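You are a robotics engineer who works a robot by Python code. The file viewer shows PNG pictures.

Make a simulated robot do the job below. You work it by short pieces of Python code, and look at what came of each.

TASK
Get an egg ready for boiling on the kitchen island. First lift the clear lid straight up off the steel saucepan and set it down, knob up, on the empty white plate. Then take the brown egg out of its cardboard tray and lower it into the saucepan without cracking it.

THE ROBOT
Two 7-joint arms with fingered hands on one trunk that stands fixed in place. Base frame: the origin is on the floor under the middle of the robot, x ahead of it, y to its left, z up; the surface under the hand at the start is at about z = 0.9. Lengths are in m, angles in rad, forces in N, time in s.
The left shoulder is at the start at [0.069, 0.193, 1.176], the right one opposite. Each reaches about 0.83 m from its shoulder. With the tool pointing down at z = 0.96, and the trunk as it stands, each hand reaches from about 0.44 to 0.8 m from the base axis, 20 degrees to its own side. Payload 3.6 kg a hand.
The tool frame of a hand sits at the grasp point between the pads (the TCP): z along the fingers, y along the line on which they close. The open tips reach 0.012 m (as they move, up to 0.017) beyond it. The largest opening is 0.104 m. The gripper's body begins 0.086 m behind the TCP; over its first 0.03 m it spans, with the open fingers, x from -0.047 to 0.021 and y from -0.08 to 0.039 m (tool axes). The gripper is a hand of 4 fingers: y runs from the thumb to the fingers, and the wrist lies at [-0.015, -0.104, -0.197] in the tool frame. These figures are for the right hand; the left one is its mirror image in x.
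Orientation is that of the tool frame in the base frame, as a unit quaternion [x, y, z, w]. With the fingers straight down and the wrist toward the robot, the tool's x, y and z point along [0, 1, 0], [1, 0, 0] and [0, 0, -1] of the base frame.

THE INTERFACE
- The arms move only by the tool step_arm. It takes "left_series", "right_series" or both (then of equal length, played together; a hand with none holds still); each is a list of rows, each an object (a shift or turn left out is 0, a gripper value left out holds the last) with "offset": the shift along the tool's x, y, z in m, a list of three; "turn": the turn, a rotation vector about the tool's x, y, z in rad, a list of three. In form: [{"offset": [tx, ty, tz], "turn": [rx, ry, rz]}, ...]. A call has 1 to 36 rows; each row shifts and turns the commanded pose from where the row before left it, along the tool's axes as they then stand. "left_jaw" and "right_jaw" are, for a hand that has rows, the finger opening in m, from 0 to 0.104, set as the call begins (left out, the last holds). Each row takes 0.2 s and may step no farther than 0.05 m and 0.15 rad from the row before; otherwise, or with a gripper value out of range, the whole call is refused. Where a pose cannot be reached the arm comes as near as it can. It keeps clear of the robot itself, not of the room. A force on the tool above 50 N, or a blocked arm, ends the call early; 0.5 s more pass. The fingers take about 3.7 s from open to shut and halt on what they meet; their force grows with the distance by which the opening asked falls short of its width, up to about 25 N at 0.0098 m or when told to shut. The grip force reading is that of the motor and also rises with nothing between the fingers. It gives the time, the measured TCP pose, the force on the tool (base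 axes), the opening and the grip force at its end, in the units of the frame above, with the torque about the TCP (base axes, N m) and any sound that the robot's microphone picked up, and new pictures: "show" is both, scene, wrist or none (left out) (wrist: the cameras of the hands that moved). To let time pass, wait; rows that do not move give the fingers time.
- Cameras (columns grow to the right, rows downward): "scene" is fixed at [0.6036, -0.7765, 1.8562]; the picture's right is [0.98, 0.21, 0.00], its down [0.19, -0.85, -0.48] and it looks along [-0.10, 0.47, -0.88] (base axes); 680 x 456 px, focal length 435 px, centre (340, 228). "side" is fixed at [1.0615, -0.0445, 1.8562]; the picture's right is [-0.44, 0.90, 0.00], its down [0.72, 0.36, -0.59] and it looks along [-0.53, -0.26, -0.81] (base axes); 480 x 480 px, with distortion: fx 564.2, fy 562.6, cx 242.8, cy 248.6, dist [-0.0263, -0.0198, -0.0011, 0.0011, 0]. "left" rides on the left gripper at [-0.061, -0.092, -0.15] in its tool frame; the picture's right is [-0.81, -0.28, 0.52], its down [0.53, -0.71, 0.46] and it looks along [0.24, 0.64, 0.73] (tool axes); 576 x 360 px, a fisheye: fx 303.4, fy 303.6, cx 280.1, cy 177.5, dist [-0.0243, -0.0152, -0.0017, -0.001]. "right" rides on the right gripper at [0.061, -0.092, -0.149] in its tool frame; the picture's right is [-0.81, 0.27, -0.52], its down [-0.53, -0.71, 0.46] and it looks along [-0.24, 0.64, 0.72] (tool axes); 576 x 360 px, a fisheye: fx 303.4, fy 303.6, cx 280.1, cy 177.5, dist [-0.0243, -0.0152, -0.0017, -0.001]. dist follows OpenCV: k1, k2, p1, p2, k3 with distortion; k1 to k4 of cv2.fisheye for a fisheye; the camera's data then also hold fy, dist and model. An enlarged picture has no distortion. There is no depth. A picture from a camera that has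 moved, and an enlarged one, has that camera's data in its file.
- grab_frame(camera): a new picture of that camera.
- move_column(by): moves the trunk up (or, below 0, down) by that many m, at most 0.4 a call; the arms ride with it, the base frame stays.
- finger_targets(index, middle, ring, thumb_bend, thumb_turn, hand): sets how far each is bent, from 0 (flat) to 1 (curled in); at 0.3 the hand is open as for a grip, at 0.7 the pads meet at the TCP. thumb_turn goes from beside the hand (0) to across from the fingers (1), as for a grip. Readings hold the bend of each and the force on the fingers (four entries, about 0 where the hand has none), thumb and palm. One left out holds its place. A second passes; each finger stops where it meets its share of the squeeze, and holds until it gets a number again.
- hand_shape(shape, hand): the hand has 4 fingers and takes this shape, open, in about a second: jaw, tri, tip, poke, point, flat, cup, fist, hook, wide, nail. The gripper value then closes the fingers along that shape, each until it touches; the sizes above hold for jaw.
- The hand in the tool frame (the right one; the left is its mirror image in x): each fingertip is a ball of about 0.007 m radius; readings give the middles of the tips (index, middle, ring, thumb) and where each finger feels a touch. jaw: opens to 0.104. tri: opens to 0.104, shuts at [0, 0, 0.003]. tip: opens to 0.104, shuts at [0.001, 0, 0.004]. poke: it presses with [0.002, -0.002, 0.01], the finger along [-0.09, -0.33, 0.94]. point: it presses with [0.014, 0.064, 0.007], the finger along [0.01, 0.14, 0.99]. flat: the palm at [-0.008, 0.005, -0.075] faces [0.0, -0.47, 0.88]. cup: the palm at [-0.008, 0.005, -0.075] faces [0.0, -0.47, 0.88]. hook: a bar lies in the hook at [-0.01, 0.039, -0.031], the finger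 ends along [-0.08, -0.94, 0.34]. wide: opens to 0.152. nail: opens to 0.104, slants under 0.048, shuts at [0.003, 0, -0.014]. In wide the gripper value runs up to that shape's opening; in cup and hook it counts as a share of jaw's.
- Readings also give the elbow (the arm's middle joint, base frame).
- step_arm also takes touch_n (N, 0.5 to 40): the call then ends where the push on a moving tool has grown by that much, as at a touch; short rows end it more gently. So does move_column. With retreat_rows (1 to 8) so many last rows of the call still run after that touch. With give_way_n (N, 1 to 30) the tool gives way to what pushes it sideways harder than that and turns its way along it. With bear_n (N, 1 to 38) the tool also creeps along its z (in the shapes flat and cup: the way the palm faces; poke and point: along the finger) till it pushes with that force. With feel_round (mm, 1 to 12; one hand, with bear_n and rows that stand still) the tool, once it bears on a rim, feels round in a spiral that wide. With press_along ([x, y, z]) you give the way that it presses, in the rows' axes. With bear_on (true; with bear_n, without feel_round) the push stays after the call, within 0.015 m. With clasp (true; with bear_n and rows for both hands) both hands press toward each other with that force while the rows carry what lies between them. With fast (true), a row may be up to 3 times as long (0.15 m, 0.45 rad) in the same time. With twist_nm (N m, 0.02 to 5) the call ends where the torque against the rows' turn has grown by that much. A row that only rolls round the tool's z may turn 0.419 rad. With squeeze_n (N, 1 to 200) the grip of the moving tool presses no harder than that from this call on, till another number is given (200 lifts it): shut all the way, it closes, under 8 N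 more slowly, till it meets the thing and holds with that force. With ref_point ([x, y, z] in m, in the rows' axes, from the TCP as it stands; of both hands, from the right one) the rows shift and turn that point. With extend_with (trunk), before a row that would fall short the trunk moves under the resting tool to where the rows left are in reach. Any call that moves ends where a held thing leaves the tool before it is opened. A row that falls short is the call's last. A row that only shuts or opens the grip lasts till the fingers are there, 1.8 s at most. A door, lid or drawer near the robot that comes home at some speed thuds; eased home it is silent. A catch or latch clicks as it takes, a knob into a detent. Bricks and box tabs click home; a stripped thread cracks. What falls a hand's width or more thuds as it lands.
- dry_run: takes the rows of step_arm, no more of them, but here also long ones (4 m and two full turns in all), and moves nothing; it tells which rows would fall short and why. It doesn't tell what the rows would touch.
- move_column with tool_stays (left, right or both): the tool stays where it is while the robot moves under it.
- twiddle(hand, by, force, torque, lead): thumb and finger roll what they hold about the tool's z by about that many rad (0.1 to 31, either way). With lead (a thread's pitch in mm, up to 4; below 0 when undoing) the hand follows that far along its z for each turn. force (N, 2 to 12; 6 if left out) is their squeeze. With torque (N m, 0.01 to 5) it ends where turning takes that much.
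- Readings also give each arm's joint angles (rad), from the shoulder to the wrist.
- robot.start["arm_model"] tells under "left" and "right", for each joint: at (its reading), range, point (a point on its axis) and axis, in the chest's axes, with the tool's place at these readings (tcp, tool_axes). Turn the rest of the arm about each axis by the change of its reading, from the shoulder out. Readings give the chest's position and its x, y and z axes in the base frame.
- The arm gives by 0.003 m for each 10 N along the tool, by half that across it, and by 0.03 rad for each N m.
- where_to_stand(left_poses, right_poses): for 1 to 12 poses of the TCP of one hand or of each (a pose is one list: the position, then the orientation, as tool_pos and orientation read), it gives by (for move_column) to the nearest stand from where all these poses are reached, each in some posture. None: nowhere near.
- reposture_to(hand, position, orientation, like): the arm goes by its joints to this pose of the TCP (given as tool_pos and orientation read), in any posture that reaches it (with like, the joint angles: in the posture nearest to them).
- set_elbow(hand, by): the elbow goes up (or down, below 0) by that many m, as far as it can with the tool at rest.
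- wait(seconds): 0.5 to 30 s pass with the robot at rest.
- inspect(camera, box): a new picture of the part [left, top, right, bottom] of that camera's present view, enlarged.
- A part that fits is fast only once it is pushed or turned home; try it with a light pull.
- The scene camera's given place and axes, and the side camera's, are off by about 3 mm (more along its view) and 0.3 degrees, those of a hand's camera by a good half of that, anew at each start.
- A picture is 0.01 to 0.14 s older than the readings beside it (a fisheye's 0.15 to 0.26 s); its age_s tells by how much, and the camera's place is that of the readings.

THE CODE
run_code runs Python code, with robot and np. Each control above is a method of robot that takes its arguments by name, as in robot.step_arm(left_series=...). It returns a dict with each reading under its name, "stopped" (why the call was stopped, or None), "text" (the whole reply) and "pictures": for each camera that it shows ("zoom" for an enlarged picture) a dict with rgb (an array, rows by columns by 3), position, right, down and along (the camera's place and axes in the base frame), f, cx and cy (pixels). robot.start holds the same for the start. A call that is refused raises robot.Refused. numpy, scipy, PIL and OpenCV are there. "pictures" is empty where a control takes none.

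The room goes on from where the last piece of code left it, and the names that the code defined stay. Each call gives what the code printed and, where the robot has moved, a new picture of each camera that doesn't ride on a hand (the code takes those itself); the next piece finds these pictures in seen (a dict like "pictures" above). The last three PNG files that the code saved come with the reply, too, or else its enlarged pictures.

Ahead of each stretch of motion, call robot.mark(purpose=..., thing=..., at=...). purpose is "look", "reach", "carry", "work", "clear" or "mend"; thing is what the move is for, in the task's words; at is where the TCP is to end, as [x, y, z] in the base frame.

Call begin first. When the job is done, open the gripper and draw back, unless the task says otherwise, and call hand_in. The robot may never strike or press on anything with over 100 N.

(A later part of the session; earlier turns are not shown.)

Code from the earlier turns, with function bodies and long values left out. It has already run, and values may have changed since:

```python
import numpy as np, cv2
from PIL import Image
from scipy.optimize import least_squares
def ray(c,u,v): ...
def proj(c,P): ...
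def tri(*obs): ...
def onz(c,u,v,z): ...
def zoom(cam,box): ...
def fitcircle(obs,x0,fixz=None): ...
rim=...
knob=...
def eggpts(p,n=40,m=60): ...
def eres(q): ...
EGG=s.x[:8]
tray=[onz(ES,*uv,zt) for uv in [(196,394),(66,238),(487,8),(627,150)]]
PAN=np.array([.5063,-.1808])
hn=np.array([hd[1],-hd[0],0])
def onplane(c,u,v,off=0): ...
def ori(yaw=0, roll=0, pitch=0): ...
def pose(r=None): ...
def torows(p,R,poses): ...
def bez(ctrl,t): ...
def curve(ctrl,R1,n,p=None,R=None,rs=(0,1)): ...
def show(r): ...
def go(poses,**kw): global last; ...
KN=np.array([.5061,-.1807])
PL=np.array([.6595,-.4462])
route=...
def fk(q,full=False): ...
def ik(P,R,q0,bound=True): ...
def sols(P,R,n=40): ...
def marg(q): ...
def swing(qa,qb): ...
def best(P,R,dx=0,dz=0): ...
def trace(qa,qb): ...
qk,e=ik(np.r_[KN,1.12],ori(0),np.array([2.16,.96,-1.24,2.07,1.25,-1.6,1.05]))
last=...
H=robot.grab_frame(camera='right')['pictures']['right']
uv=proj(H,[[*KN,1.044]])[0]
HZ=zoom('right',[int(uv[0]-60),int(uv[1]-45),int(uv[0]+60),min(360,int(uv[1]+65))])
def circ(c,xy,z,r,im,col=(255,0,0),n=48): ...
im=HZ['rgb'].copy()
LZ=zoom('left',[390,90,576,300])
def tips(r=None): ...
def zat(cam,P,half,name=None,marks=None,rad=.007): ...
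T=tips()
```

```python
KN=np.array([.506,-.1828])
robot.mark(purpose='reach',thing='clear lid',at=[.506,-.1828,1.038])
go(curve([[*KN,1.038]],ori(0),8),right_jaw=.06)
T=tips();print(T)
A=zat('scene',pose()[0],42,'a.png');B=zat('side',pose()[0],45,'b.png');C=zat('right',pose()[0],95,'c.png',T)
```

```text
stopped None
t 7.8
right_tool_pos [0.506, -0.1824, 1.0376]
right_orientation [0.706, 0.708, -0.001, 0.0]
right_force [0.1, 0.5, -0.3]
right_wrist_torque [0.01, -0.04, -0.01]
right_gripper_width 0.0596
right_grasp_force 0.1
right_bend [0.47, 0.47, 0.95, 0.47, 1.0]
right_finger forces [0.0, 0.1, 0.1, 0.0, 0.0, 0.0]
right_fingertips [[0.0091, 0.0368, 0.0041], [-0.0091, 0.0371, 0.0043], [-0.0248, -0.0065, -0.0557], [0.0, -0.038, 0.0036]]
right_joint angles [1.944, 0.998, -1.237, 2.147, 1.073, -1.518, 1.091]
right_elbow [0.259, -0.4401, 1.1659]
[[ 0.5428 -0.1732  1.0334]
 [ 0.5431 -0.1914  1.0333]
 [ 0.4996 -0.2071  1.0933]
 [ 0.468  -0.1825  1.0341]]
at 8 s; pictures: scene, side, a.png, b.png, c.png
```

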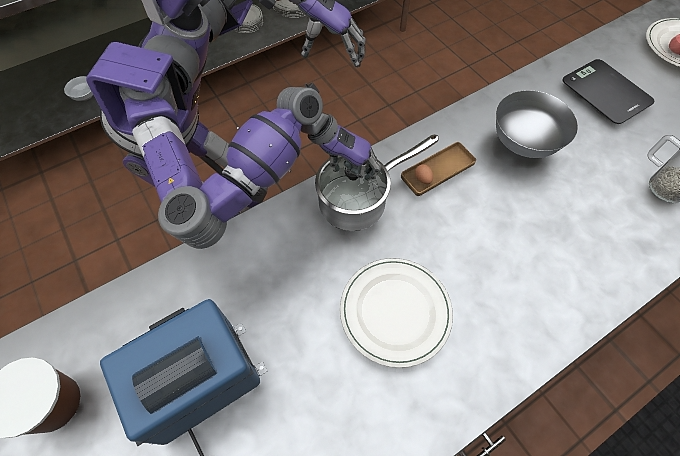

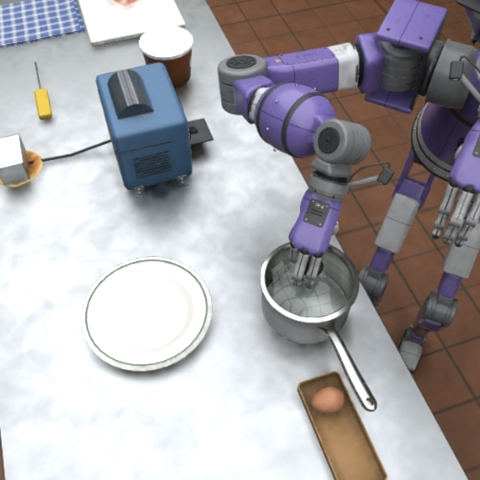

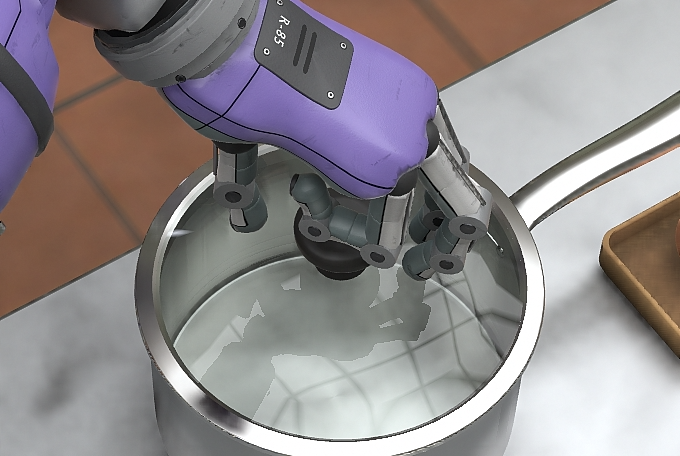

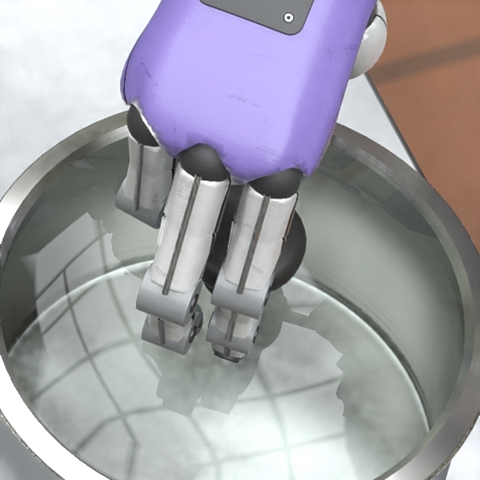

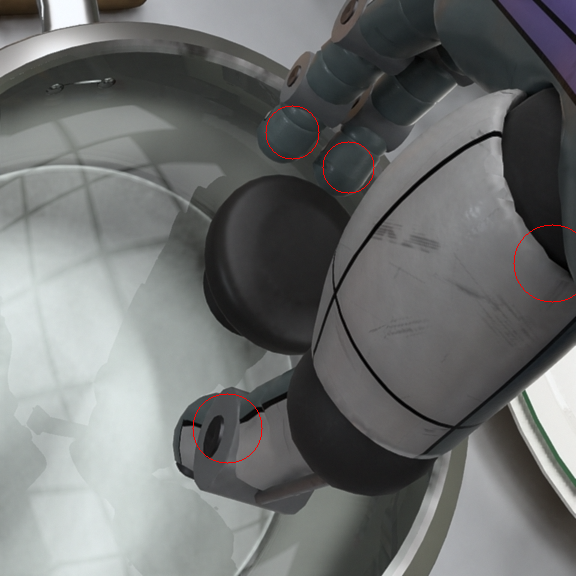

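```python
robot.mark(purpose='reach',thing='clear lid',at=[.506,-.1828,1.034])
ps=curve([[*KN,1.034]],ori(0),2); ps+=[ps[-1]]*5
go(ps,right_jaw=0.0,squeeze_n=16)
T=tips();print(T)
A=zat('scene',pose()[0],42,'a.png');C=zat('right',pose()[0],95,'c.png',T)
```

```text
stopped None
t 10.3
right_tool_pos [0.5068, -0.1826, 1.0348]
right_orientation [0.709, 0.705, 0.002, -0.003]
right_force [0.4, -0.2, 0.3]
right_wrist_torque [0.01, 0.0, 0.0]
right_gripper_width 0.031
right_grasp_force 15.7
right_bend [0.59, 0.59, 1.0, 0.59, 1.0]
right_finger forces [7.0, 4.6, 0.0, 0.0, 12.3, 0.0]
right_fingertips [[0.0081, 0.0215, 0.0028], [-0.0086, 0.0214, 0.0032], [-0.025, -0.0064, -0.063], [0.0005, -0.0203, 0.0011]]
right_joint angles [1.936, 1.005, -1.236, 2.147, 1.072, -1.511, 1.098]
right_elbow [0.2599, -0.4407, 1.166]
right_touch [[0.0081, 0.0201, -0.0012], [-0.0075, 0.0198, -0.0014], None, [-0.0004, -0.0163, -0.0011]]
[[ 0.5283 -0.1746  1.032 ]
 [ 0.5281 -0.1913  1.0315]
 [ 0.5003 -0.208   1.0976]
 [ 0.4865 -0.182   1.0337]]
at 10 s; pictures: scene, side, a.png, c.png
```

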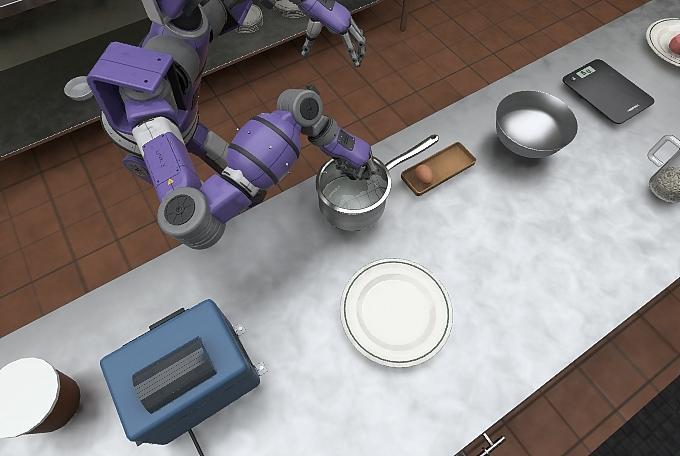

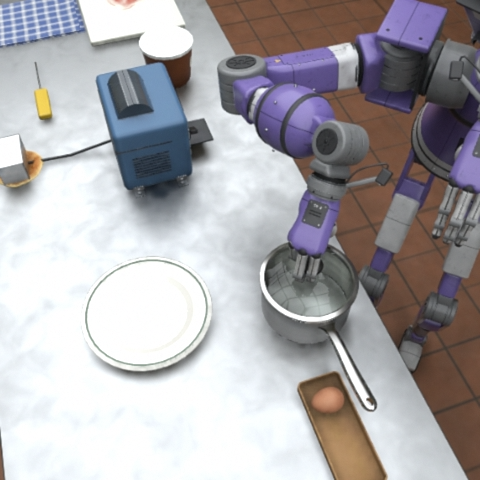

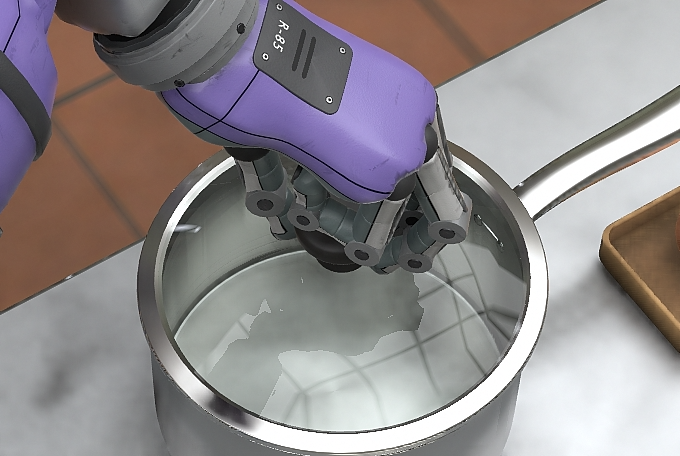

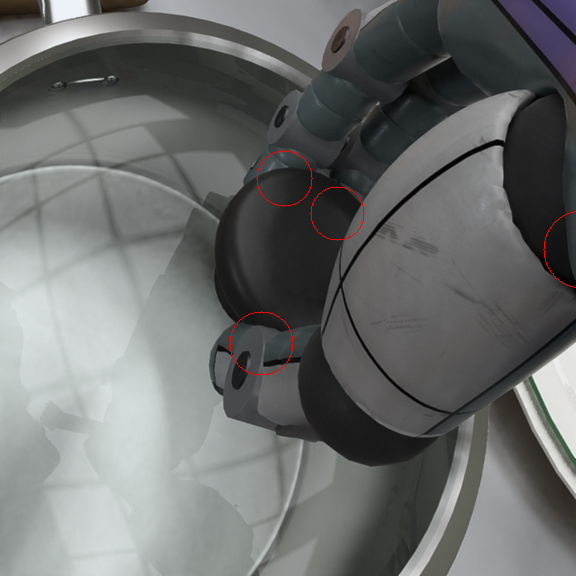

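```python
CMD=[np.r_[KN,1.034],ori(0)]
def cv(ctrl,R1,n,**k): return curve(ctrl,R1,n,p=CMD[0],R=CMD[1],**k)
def go(poses,**kw):
    global last
    last=robot.step_arm(right_series=torows(CMD[0],CMD[1],poses),**kw); show(last)
    if last['stopped']: CMD[:]=pose()
    else: CMD[:]=[np.array(poses[-1][0],float),poses[-1][1]]
    return last
robot.mark(purpose='carry',thing='clear lid',at=[float(PL[0]),float(PL[1]),.958])
go(cv([[*KN,1.095]],ori(0),7))
A=zat('scene',pose()[0]-[0,0,.06],60,'a.png');B=zat('side',pose()[0]-[0,0,.06],75,'b.png');C=zat('left',pose()[0]-[0,0,.07],85,'c.png')
```

```text
stopped None
t 12.6
right_tool_pos [0.5063, -0.182, 1.0954]
right_orientation [0.709, 0.705, 0.002, -0.003]
right_force [0.4, -1.0, -2.8]
right_wrist_torque [0.01, -0.02, 0.0]
right_gripper_width 0.0296
right_grasp_force 16.0
right_bend [0.58, 0.59, 1.0, 0.59, 1.0]
right_finger forces [7.8, 4.4, 0.1, 0.0, 12.2, 0.0]
right_fingertips [[0.009, 0.0228, 0.0038], [-0.0086, 0.0214, 0.0032], [-0.0252, -0.0038, -0.0657], [0.001, -0.0205, 0.0017]]
right_joint angles [2.079, 0.965, -1.187, 2.084, 1.21, -1.613, 1.052]
right_elbow [0.2689, -0.4326, 1.1904]
right_touch [[0.0084, 0.0214, -0.0008], [-0.0072, 0.0196, -0.0007], None, [0.0012, -0.0154, -0.0004]]
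at 13 s; pictures: scene, side, a.png, b.png, c.png
```

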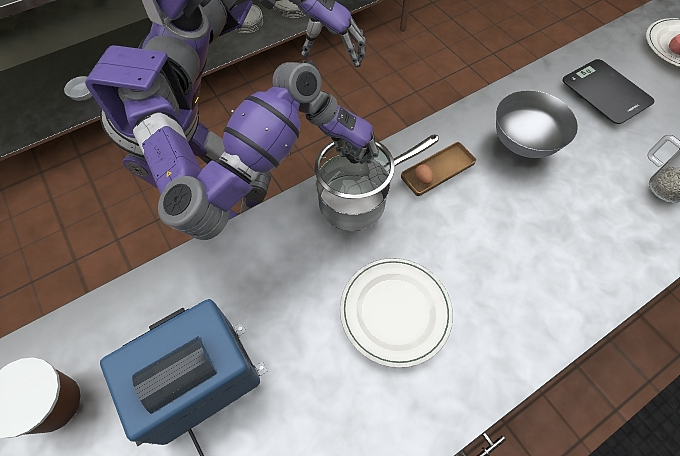

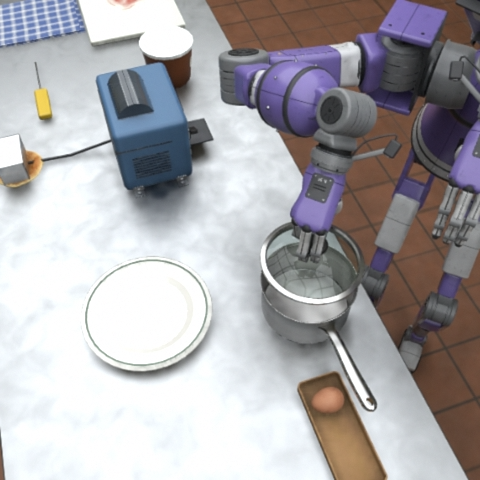

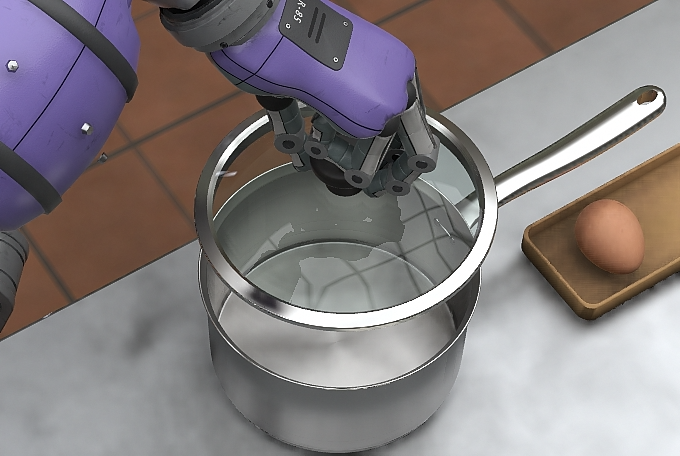

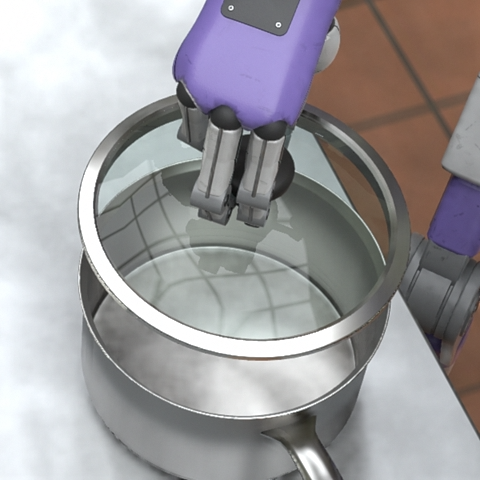

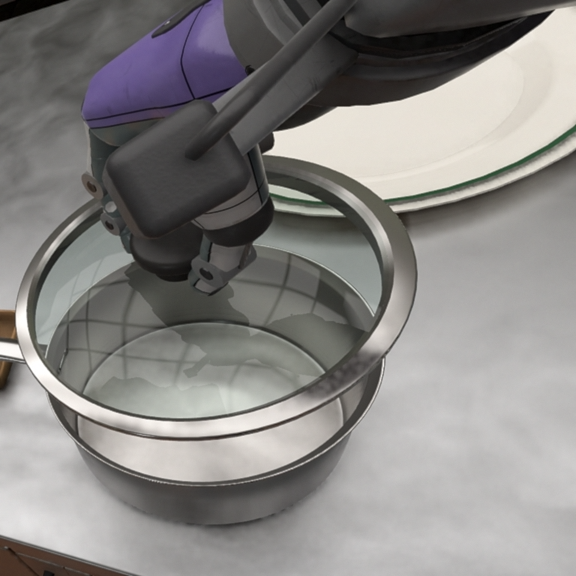

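```python
def fit3d(obs,x0):
    def res(p):
        n=np.array([p[4],p[5],1.]);r=[]
        for c,pts in obs:
            for u,v in pts:
                o,d=ray(c,u,v);q=o+d*((p[:3]-o)@n)/(d@n);r.append(np.linalg.norm(q-p[:3])-p[3])
        return r
    s=least_squares(res,x0);return s.x,np.round(np.abs(s.fun).max(),4)
lid=[(A,[(195,208),(498,205),(345,331),(260,308),(440,303),(450,126),(240,127)]),(B,[(78,212),(411,235),(255,359),(130,311),(360,323),(350,124),(135,117)]),(C,[(15,310),(417,270),(180,439),(70,412),(320,408),(330,167),(60,230)])]
print(fit3d(lid,[.5,-.18,1.06,.089,0,0]));print(fit3d([rim[0],rim[2],rim[3]],[.5,-.18,1.0,.089,0,0]))
```

```text
(array([ 0.5084, -0.1814,  1.0604,  0.0891, -0.0108, -0.0044]), np.float64(0.0039))
(array([ 0.507 , -0.1811,  0.9983,  0.0887,  0.0178, -0.0276]), np.float64(0.0037))
at 13 s; pictures: none, as the robot has not moved
```

```python
PL=np.array([.660,-.4478])
robot.mark(purpose='carry',thing='clear lid',at=[.660,-.4478,.953])
r=go(cv([[*PL,1.10],[*PL,1.07],[*PL,.970]],ori(0),18))
if not r['stopped'] and r['right_gripper_width']>.02:
    r=go([(np.r_[PL,z],ori(0)) for z in np.arange(.967,.9399,-.003)],touch_n=2.0)
    print(r['text'][:300])
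A=zat('scene',pose()[0]-[0,0,.03],70,'a.png');B=zat('side',pose()[0]-[0,0,.03],80,'b.png')
```

```text
stopped None
t 16.5
right_tool_pos [0.6587, -0.4486, 0.9696]
right_orientation [0.709, 0.706, 0.002, -0.001]
right_force [-0.1, 0.1, -3.4]
right_wrist_torque [0.02, 0.04, -0.01]
right_gripper_width 0.0296
right_grasp_force 15.5
right_bend [0.58, 0.59, 1.0, 0.59, 1.0]
right_finger forces [7.7, 4.0, 0.0, 0.1, 12.3, 0.0]
right_fingertips [[0.0077, 0.0225, 0.0043], [-0.0101, 0.0209, 0.0033], [-0.0252, -0.0038, -0.0657], [0.001, -0.0205, 0.0017]]
right_joint angles [1.812, 0.96, -1.145, 0.997, 1.335, -1.038, -0.002]
right_elbow [0.2649, -0.4314, 1.1397]
right_touch [[0.0068, 0.0209, -0.0009], [-0.0095, 0.0198, -0.0005], None, [0.001, -0.0164, -0.0004]]
stopped stopped in row 7 (right hand): the force on the tool changed by as much as was asked; the commanded pose now lies on the row's line, as far along as the tool got
t 18.3
right_tool_pos [0.6582, -0.4476, 0.9572]
right_orientation [0.709, 0.706, 0.002, -0.001]
right_force [0.4, -0.7, -2.8]
right_wrist_torque [0.0, 0.03, -0.01]
right_gripper_width 0.0283
right_grasp_force 16.0
right_bend [0.59, 0.61, 1.0, 0.59, 1.0]
right_finger forces [11.4, 5.0, 0.0, 0.0, 12.8, 0.1]
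right_fingertips [[0.0101, 0.0226, 0.004], [-0.0092, 0.0187, 0.0033], [-0.0252, -0.0038, -0.0657], [-0.0016, -0.0192, 0.0019]]
right_joint angles [1.812, 0.967, -1.192, 0.998, 1.361, -1.0, 0.003]
right_elbow [0.2652, -0.4335, 1.14]
right_touch [[0.0083, 0.0213, 0.0003], [-0.0095, 0.0189, 0.0009], None, [-0.0003, -0.0151, -0.0017]]
t: 18.3
left_tool_pos: [0.4208, -0.0083, 1.1955]
left_orientation: [0.707, 0.708, 0.0, 0.0]
left_force: [0.1, -0.2, 0.4]
left_wrist_torque: [0.0, -0.02, -0.02]
left_gripper_width: 0.1037
left_grasp_force: 0.2
left_shape: jaw
left_bend: [0.3, 0.3, 0.3, 0.3, 0.97]
left_finger forces: [0.0, 0.1, 0.1, 0
at 18 s; pictures: scene, side, a.png, b.png
```

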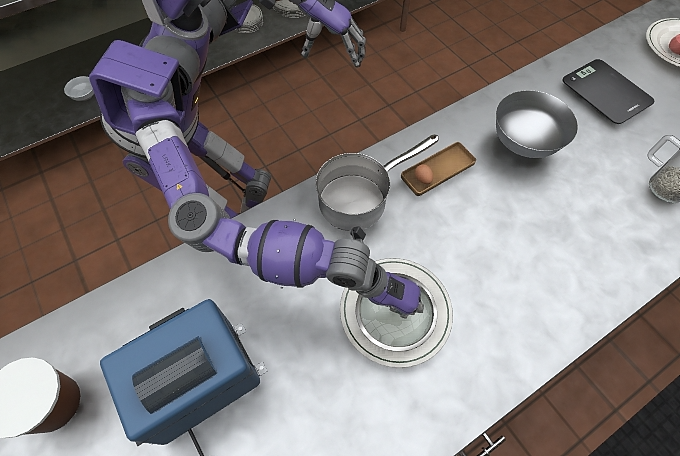

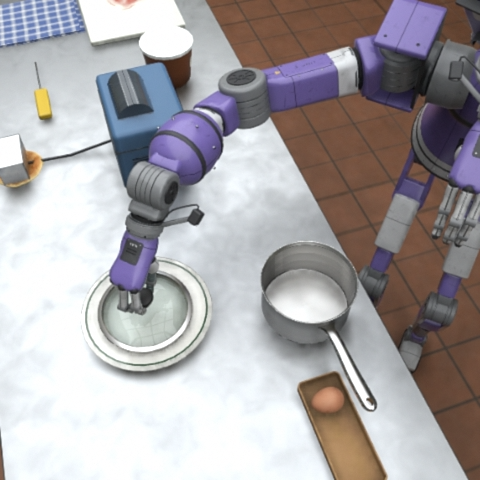

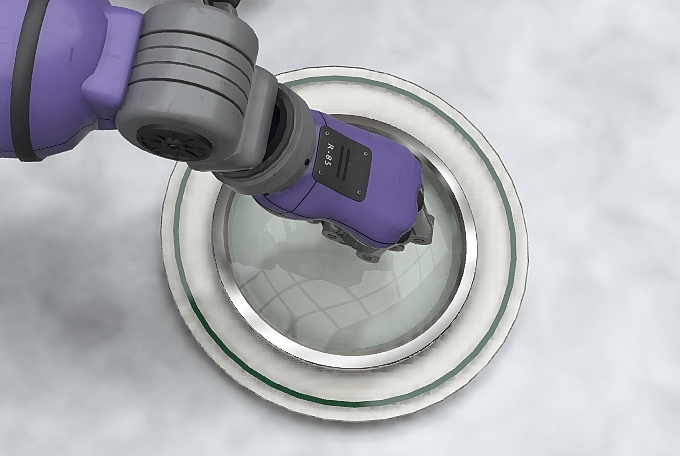

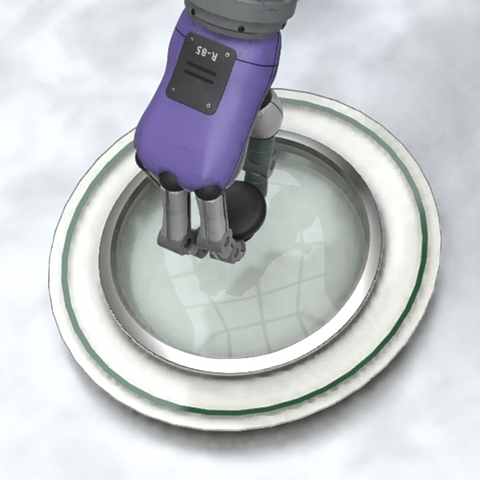

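```python
p=CMD[0].copy();R=CMD[1]
robot.mark(purpose='carry',thing='clear lid',at=(p-[0,0,.004]).tolist())
r=go([(p-[0,0,.002],R),(p-[0,0,.004],R)])
QA=zat('scene',np.r_[PAN,.95],48,'a.png');QB=zat('side',np.r_[PAN,.95],62,'b.png');QC=zat('left',np.r_[PAN,.96],75,'c.png')
```

```text
stopped None
t 19.1
right_tool_pos [0.6592, -0.449, 0.9549]
right_orientation [0.709, 0.706, 0.003, -0.001]
right_force [-1.0, -0.5, 3.4]
right_wrist_torque [-0.01, 0.04, -0.04]
right_gripper_width 0.0278
right_grasp_force 16.5
right_bend [0.59, 0.61, 1.0, 0.6, 1.0]
right_finger forces [14.7, 21.7, 0.1, 0.0, 11.9, 0.1]
right_fingertips [[0.0105, 0.0206, 0.0031], [-0.0098, 0.0198, 0.003], [-0.0252, -0.0038, -0.0657], [-0.0016, -0.0192, 0.0019]]
right_joint angles [1.808, 0.963, -1.19, 0.991, 1.361, -0.995, 0.0]
right_elbow [0.2673, -0.4354, 1.1377]
right_touch [[0.008, 0.0216, 0.0025], [-0.0099, 0.0186, 0.0028], None, [-0.0001, -0.0147, -0.003]]
at 19 s; pictures: scene, side, a.png, b.png, c.png
```

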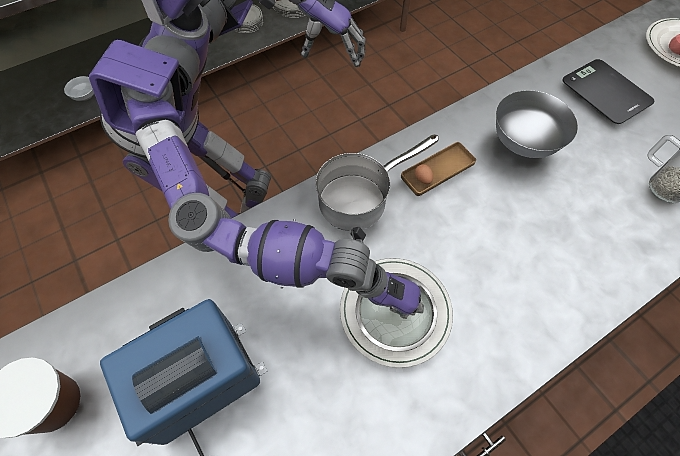

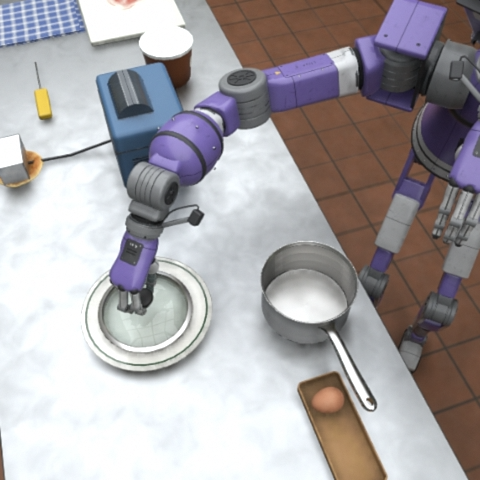

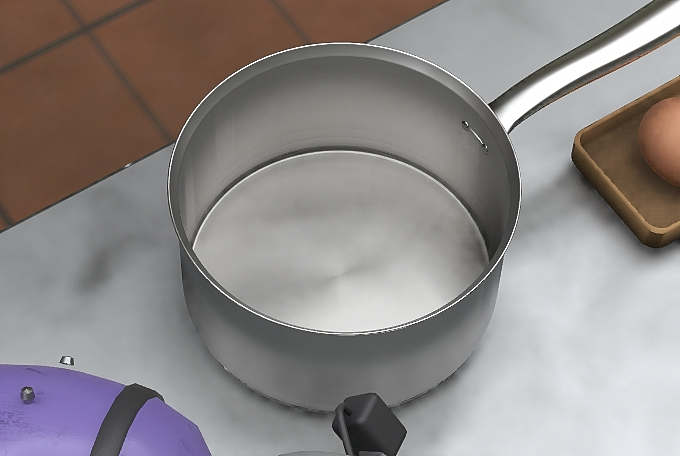

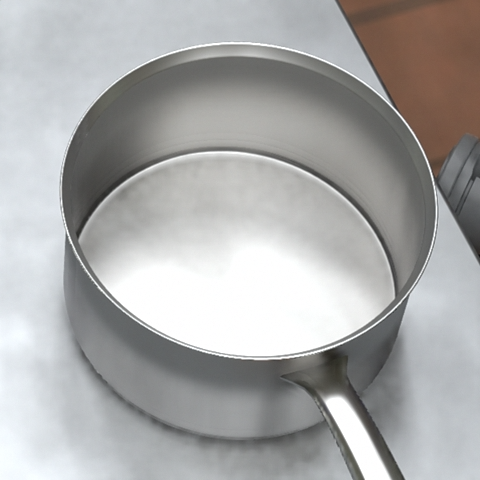

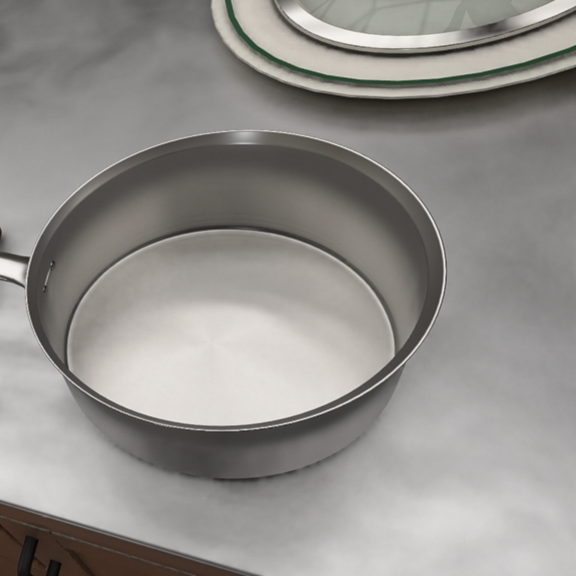

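```python
print('rim',fitcircle([(QA,[(167,190),(521,192),(345,42),(345,335)]),(QB,[(60,190),(438,205),(235,42),(260,359)]),(QC,[(26,290),(447,268),(250,129),(220,431)])],[.5,-.18,1,.09]))
print('floor',fitcircle([(QA,[(340,151),(230,191),(197,240),(450,192),(485,250)]),(QB,[(220,152),(120,189),(80,238),(340,195),(394,280)]),(QC,[(230,230),(100,280),(68,350),(350,270),(393,345)])],[.5,-.18,.9,.08]))
print('floor centre',tri((QA,343,274),(QC,212,345)))
ax=np.array([np.cos(EGG[3]),np.sin(EGG[3]),0]); EG=EGG[:3]-.003*ax; EG[2]=.924
RE=ori(43,12); zE=RE.apply([0,0,1]); yE=RE.apply([0,1,0]); xE=RE.apply([1,0,0])
PRE=EG+.002*yE-.06*zE; print(EG,PRE)
p=CMD[0].copy();R=CMD[1]
robot.mark(purpose='clear',thing='clear lid',at=(p+[0,0,.002]).tolist())
r=go([(p+[0,0,.001],R),(p+[0,0,.002],R)]+[(p+[0,0,.002],R)]*3,right_jaw=.055)
ps=cv([[p[0],p[1],1.06],[p[0],p[1],1.06],PRE-.06*zE+[.01,-.03,0],PRE],RE,22,rs=(.1,.85))
print(robot.dry_run(right_series=torows(*CMD,ps))['text'])
if r['right_gripper_width']>.051:
    robot.mark(purpose='reach',thing='brown egg',at=EG.tolist())
    r=go(ps)
    T=tips()
    A=zat('scene',EG+[0,0,.02],45,'a.png',T);B=zat('side',EG+[0,0,.02],60,'b.png',T);C=zat('right',EG+[0,0,.02],85,'c.png',T)
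```

```text
rim (array([ 0.5066, -0.1808,  0.9937,  0.0884]), array([ 0.0026, -0.0002,  0.0014,  0.0017,  0.0017, -0.0007,  0.0014,
       -0.0005,  0.0007, -0.0041, -0.0019, -0.002 ]))
floor (array([ 0.5063, -0.1797,  0.9077,  0.0806]), array([-0.0003,  0.0007,  0.0013, -0.0005, -0.0011,  0.0016,  0.0012,
        0.0029, -0.0011, -0.0008, -0.0003,  0.0008,  0.0013, -0.0025,
       -0.0032]))
floor centre (array([ 0.5075, -0.1786,  0.9047]), [0.0009, 0.0009])
[ 0.6754 -0.0675  0.924 ] [ 0.6854 -0.0753  0.9827]
stopped None
t 22.4
right_tool_pos [0.6588, -0.4476, 0.9565]
right_orientation [0.709, 0.705, 0.004, 0.001]
right_force [2.2, -0.4, 2.8]
right_wrist_torque [-0.01, -0.12, 0.03]
right_gripper_width 0.0551
right_grasp_force 0.2
right_bend [0.49, 0.49, 0.95, 0.49, 1.0]
right_finger forces [0.0, 3.4, 0.0, 0.0, 0.0, 0.1]
right_fingertips [[0.009, 0.0345, 0.0037], [-0.0085, 0.0348, 0.0045], [-0.0251, -0.007, -0.0547], [-0.0003, -0.0355, 0.003]]
right_joint angles [1.808, 0.963, -1.187, 0.997, 1.358, -0.993, 0.003]
right_elbow [0.2673, -0.4354, 1.1377]
right_touch [None, [-0.0038, 0.0339, 0.0135], None, None]
every row is in reach
right fingertips at the last pose, as now bent (base frame): [[0.705, -0.044, 0.98], [0.716, -0.057, 0.975], [0.705, -0.106, 1.03], [0.659, -0.099, 0.979]]
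stopped None
t 27.2
right_tool_pos [0.6861, -0.0748, 0.9821]
right_orientation [0.397, 0.912, 0.04, -0.094]
right_force [0.1, -0.4, 0.7]
right_wrist_torque [0.0, 0.0, 0.03]
right_gripper_width 0.0554
right_grasp_force 0.0
right_bend [0.49, 0.49, 0.95, 0.49, 1.0]
right_finger forces [0.1, 0.0, 0.0, 0.0, 0.1, 0.0]
right_fingertips [[0.009, 0.0345, 0.0037], [-0.0089, 0.035, 0.0038], [-0.0251, -0.007, -0.0547], [-0.0003, -0.0355, 0.003]]
right_joint angles [1.883, 0.323, -1.11, 0.773, 1.573, -1.192, -0.349]
right_elbow [0.3723, -0.267, 1.1369]
at 27 s; pictures: scene, side, a.png, b.png, c.png
```

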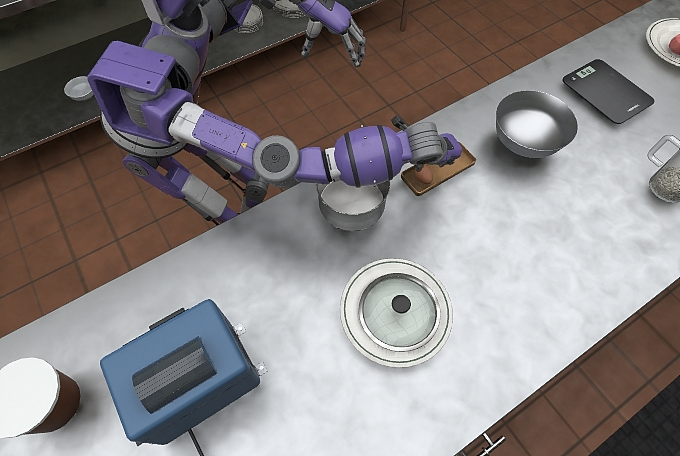

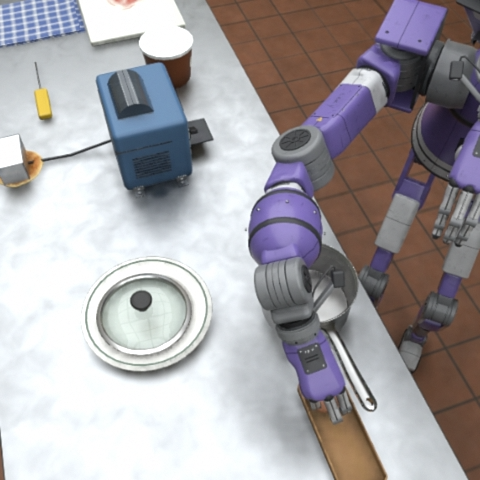

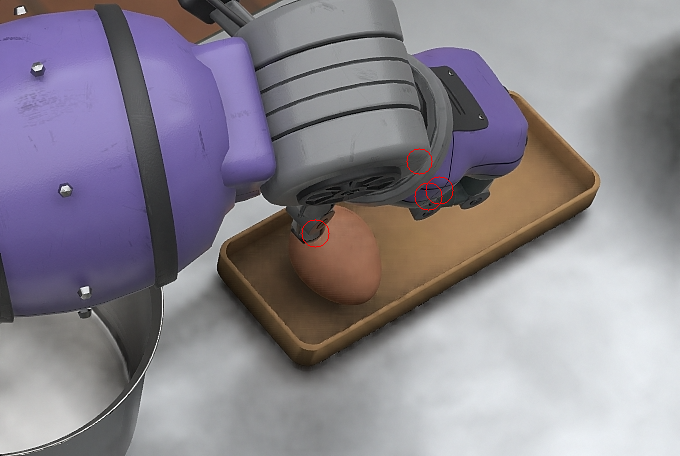

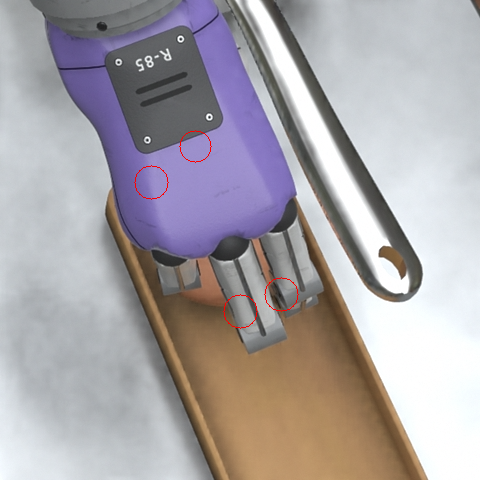

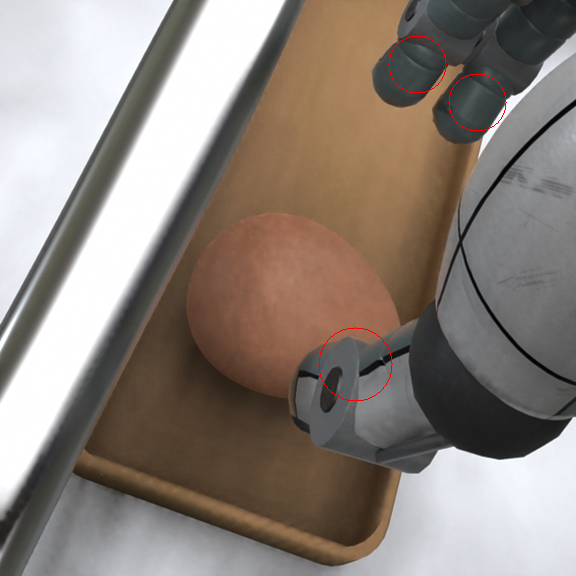

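```python
im=C['rgb'].copy()
h=cv2.convexHull(proj(C,eggpts(EGG)).astype(np.int32));cv2.polylines(im,[h],True,(0,255,0),1)
for t in np.array(last['right_fingertips'])[[0,1,3]]:
    m=EG+.002*yE+RE.apply(t);a,b=proj(C,m)[0];d=(m-C['position'])@C['along'];cv2.circle(im,(int(a),int(b)),int(.007*C['f']/d),(255,0,0),1)
cv2.polylines(im,[proj(C,tray).astype(np.int32)],True,(0,0,255),1)
Image.fromarray(im).save('a.png')
pts=[(187,300),(200,255),(235,223),(280,213),(330,228),(370,265),(398,320),(205,355),(245,387),(280,397)]
ang=np.linspace(0,2*np.pi,180,endpoint=False);N=np.stack([np.cos(ang),np.sin(ang)],1)
for z in (.921,.924,.927):
    def f(q):
        e=EGG.copy();e[:2]=q[:2];e[2]=z;e[3]=q[2]
        h=(proj(C,eggpts(e))@N.T).max(0);return [((N@np.array(p))-h).max() for p in pts]
    s=least_squares(f,[*EGG[:2],EGG[3]],x_scale=[.001,.001,.1]);d=np.r_[s.x[:2],z]-EGG[:3];print(z,s.x,np.abs(s.fun).max(),'tool d',RE.inv().apply(d))
L=zat('left',EG+[0,0,.04],45,'b.png',tips())
```

```text
0.921 [ 0.6751 -0.074  -0.8317] 1.9834508296787519 tool d [-0.0019 -0.0045  0.0015]
0.924 [ 0.6741 -0.0749 -0.8629] 1.1051188939577514 tool d [-0.0012 -0.0058 -0.0014]
0.927 [ 0.6732 -0.0757 -0.8978] 3.257679541265361 tool d [-0.0006 -0.0071 -0.0044]
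at 27 s; pictures: a.png, b.png
```

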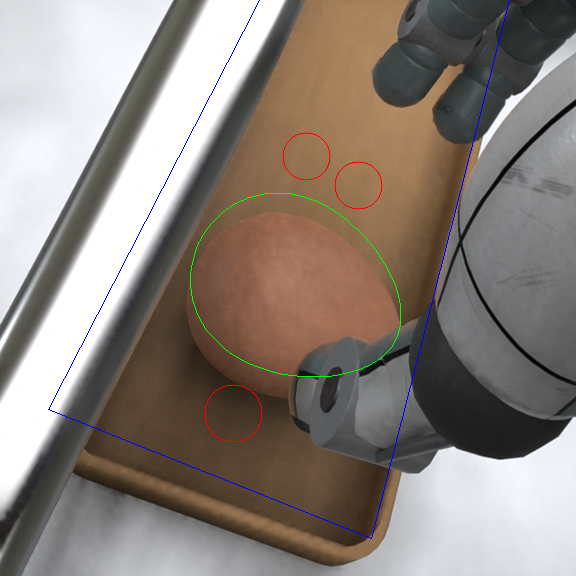

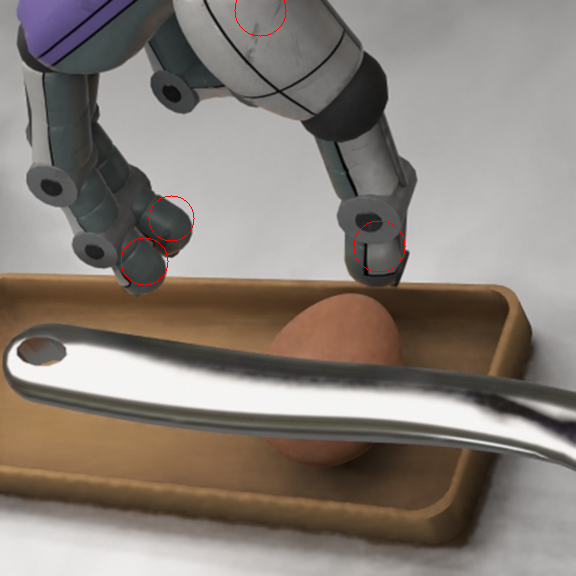

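```python
G=EG+np.array([-.0004,-.0003,.001])
robot.mark(purpose='reach',thing='brown egg',at=G.tolist())
p=CMD[0].copy()
r=go([(p+(G-p)*i/12,RE) for i in range(1,13)],right_jaw=.051,touch_n=2.5,squeeze_n=5)
T=tips();print(T)
C=zat('right',EG,85,'a.png',T);L=zat('left',EG+[0,0,.02],45,'b.png',T);A=zat('scene',EG+[0,0,.02],45,'c.png',T)
```

```text
stopped None
t 30.1
right_tool_pos [0.6744, -0.0667, 0.9235]
right_orientation [0.397, 0.912, 0.041, -0.095]
right_force [-0.9, 0.4, -0.1]
right_wrist_torque [-0.03, -0.05, 0.01]
right_gripper_width 0.0499
right_grasp_force 0.0
right_bend [0.5, 0.51, 0.95, 0.51, 1.0]
right_finger forces [0.0, 0.0, 0.0, 0.0, 0.0, 0.0]
right_fingertips [[0.0092, 0.0331, 0.0043], [-0.0088, 0.0319, 0.004], [-0.025, -0.0065, -0.0562], [-0.0001, -0.0334, 0.0023]]
right_joint angles [1.782, 0.351, -1.155, 0.848, 1.569, -1.084, -0.339]
right_elbow [0.3633, -0.2773, 1.1038]
[[ 0.6919 -0.0369  0.9212]
 [ 0.7031 -0.0507  0.9178]
 [ 0.6942 -0.0975  0.9734]
 [ 0.6497 -0.0892  0.9213]]
at 30 s; pictures: scene, side, a.png, b.png, c.png
```

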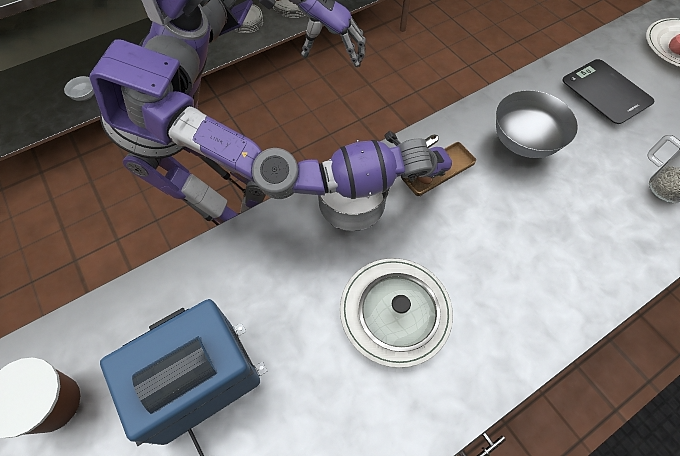

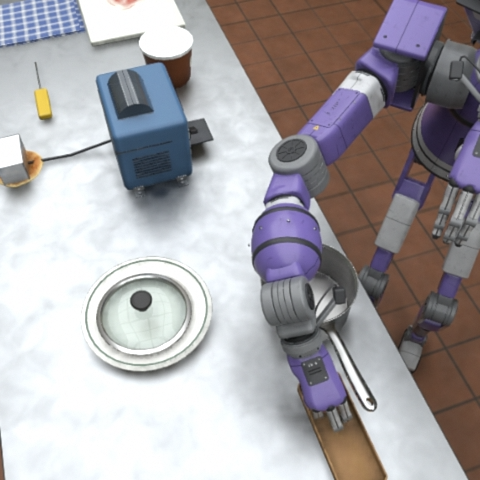

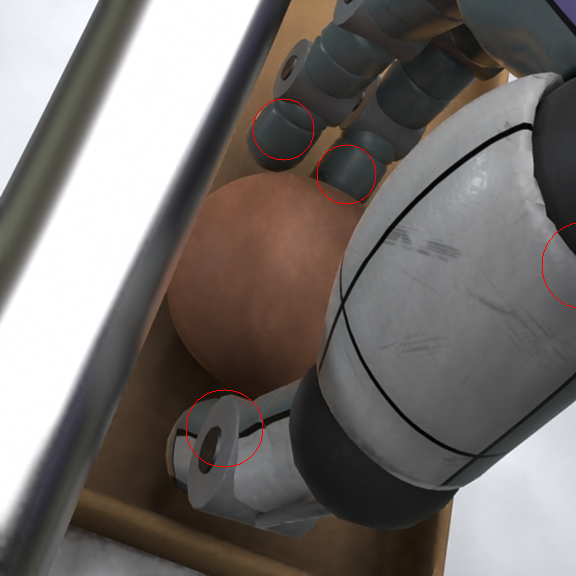

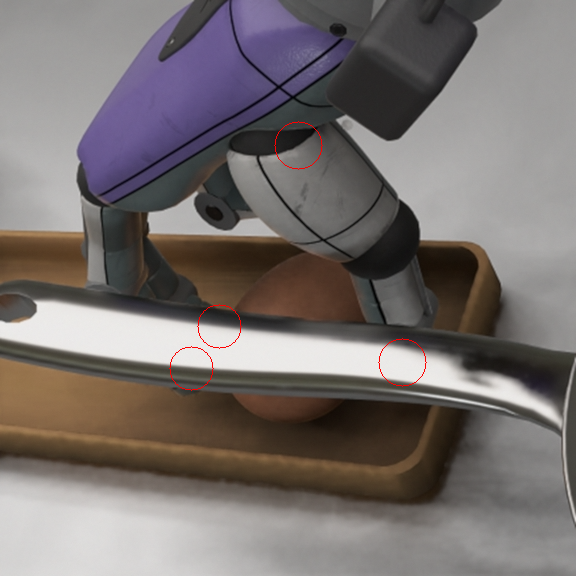

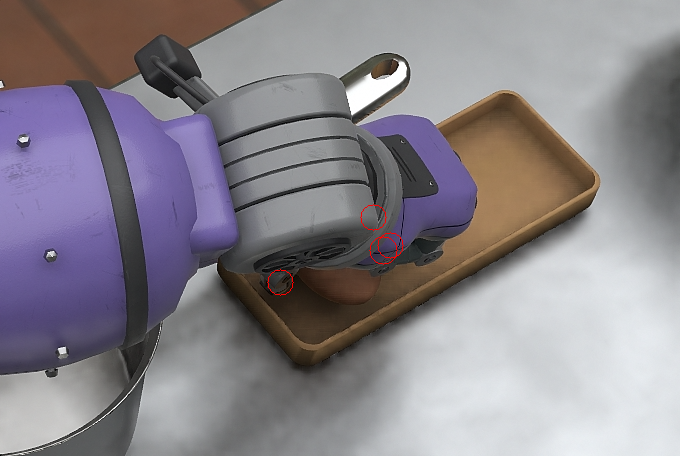

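```python
robot.mark(purpose='reach',thing='brown egg',at=G.tolist())
r=go([(G,RE)]*4,right_jaw=0.0,squeeze_n=4)
T=tips();print(T)
C=zat('right',EG,85,'a.png',T);L=zat('left',EG+[0,0,.02],45,'b.png',T)
```

```text
stopped None
t 32.1
right_tool_pos [0.6743, -0.0665, 0.9236]
right_orientation [0.397, 0.912, 0.04, -0.094]
right_force [0.4, 0.2, -0.1]
right_wrist_torque [-0.01, -0.02, 0.0]
right_gripper_width 0.0369
right_grasp_force 4.4
right_bend [0.57, 0.57, 0.99, 0.55, 1.0]
right_finger forces [1.5, 2.4, 0.1, 0.0, 3.6, 0.0]
right_fingertips [[0.0096, 0.0243, 0.0039], [-0.008, 0.0245, 0.0036], [-0.0251, -0.0058, -0.0614], [-0.0004, -0.0272, 0.0029]]
right_joint angles [1.782, 0.351, -1.155, 0.85, 1.569, -1.084, -0.339]
right_elbow [0.3633, -0.2773, 1.1038]
right_touch [[0.0071, 0.0192, 0.0012], [-0.0066, 0.0188, 0.0036], None, [-0.0001, -0.0211, 0.0034]]
[[ 0.6851 -0.0425  0.9217]
 [ 0.6971 -0.055   0.9184]
 [ 0.6954 -0.0975  0.9786]
 [ 0.6543 -0.0849  0.9207]]
at 32 s; pictures: scene, side, a.png, b.png
```

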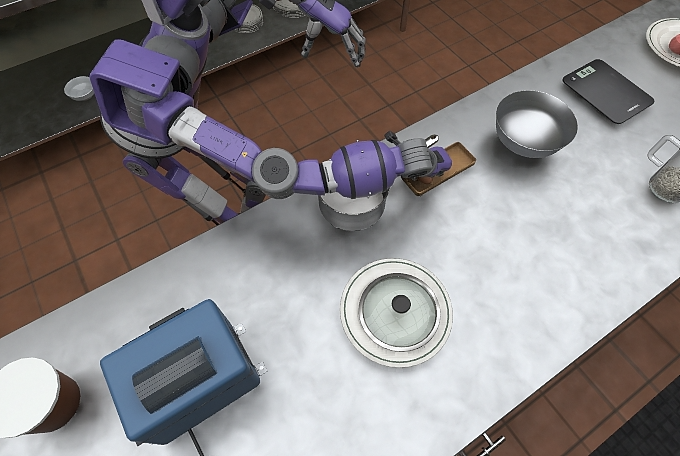

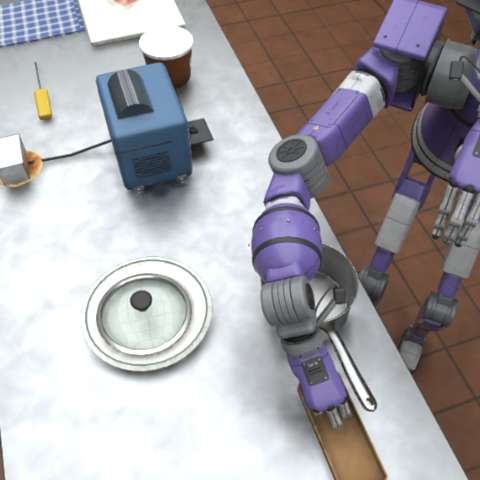

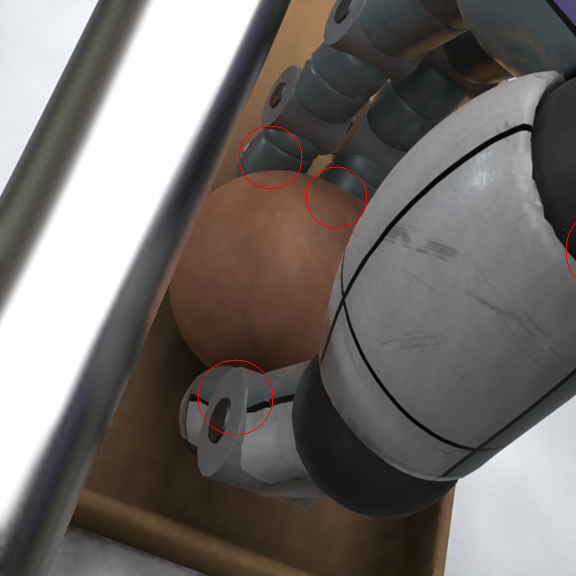

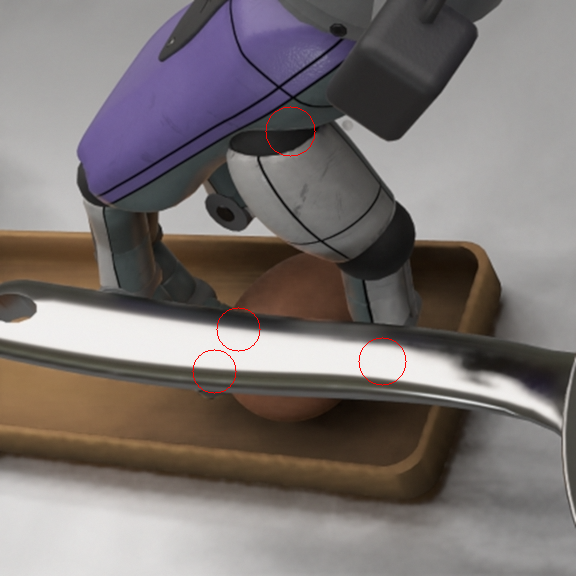

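```python
robot.mark(purpose='carry',thing='brown egg',at=[.503,-.178,.928])
U=G-.035*zE+.002*hn
r=go(cv([U],RE,5))
T=tips()
C=zat('right',pose()[0],85,'a.png',T);L=zat('left',pose()[0],45,'b.png',T)
```

```text
stopped None
t 33.4
right_tool_pos [0.6831, -0.0736, 0.9572]
right_orientation [0.397, 0.912, 0.04, -0.094]
right_force [0.0, 0.3, -0.3]
right_wrist_torque [0.02, -0.03, -0.03]
right_gripper_width 0.0369
right_grasp_force 4.0
right_bend [0.57, 0.57, 1.0, 0.55, 1.0]
right_finger forces [1.5, 2.4, 0.1, 0.1, 3.7, 0.1]
right_fingertips [[0.0096, 0.0243, 0.0039], [-0.008, 0.0245, 0.0036], [-0.0251, -0.0058, -0.0614], [-0.0004, -0.0272, 0.0029]]
right_joint angles [1.843, 0.337, -1.131, 0.801, 1.578, -1.148, -0.351]
right_elbow [0.3658, -0.2717, 1.1271]
right_touch [[0.0069, 0.0174, 0.0016], [-0.0077, 0.0189, 0.0025], None, [0.0, -0.0209, 0.0036]]
at 33 s; pictures: scene, side, a.png, b.png
```

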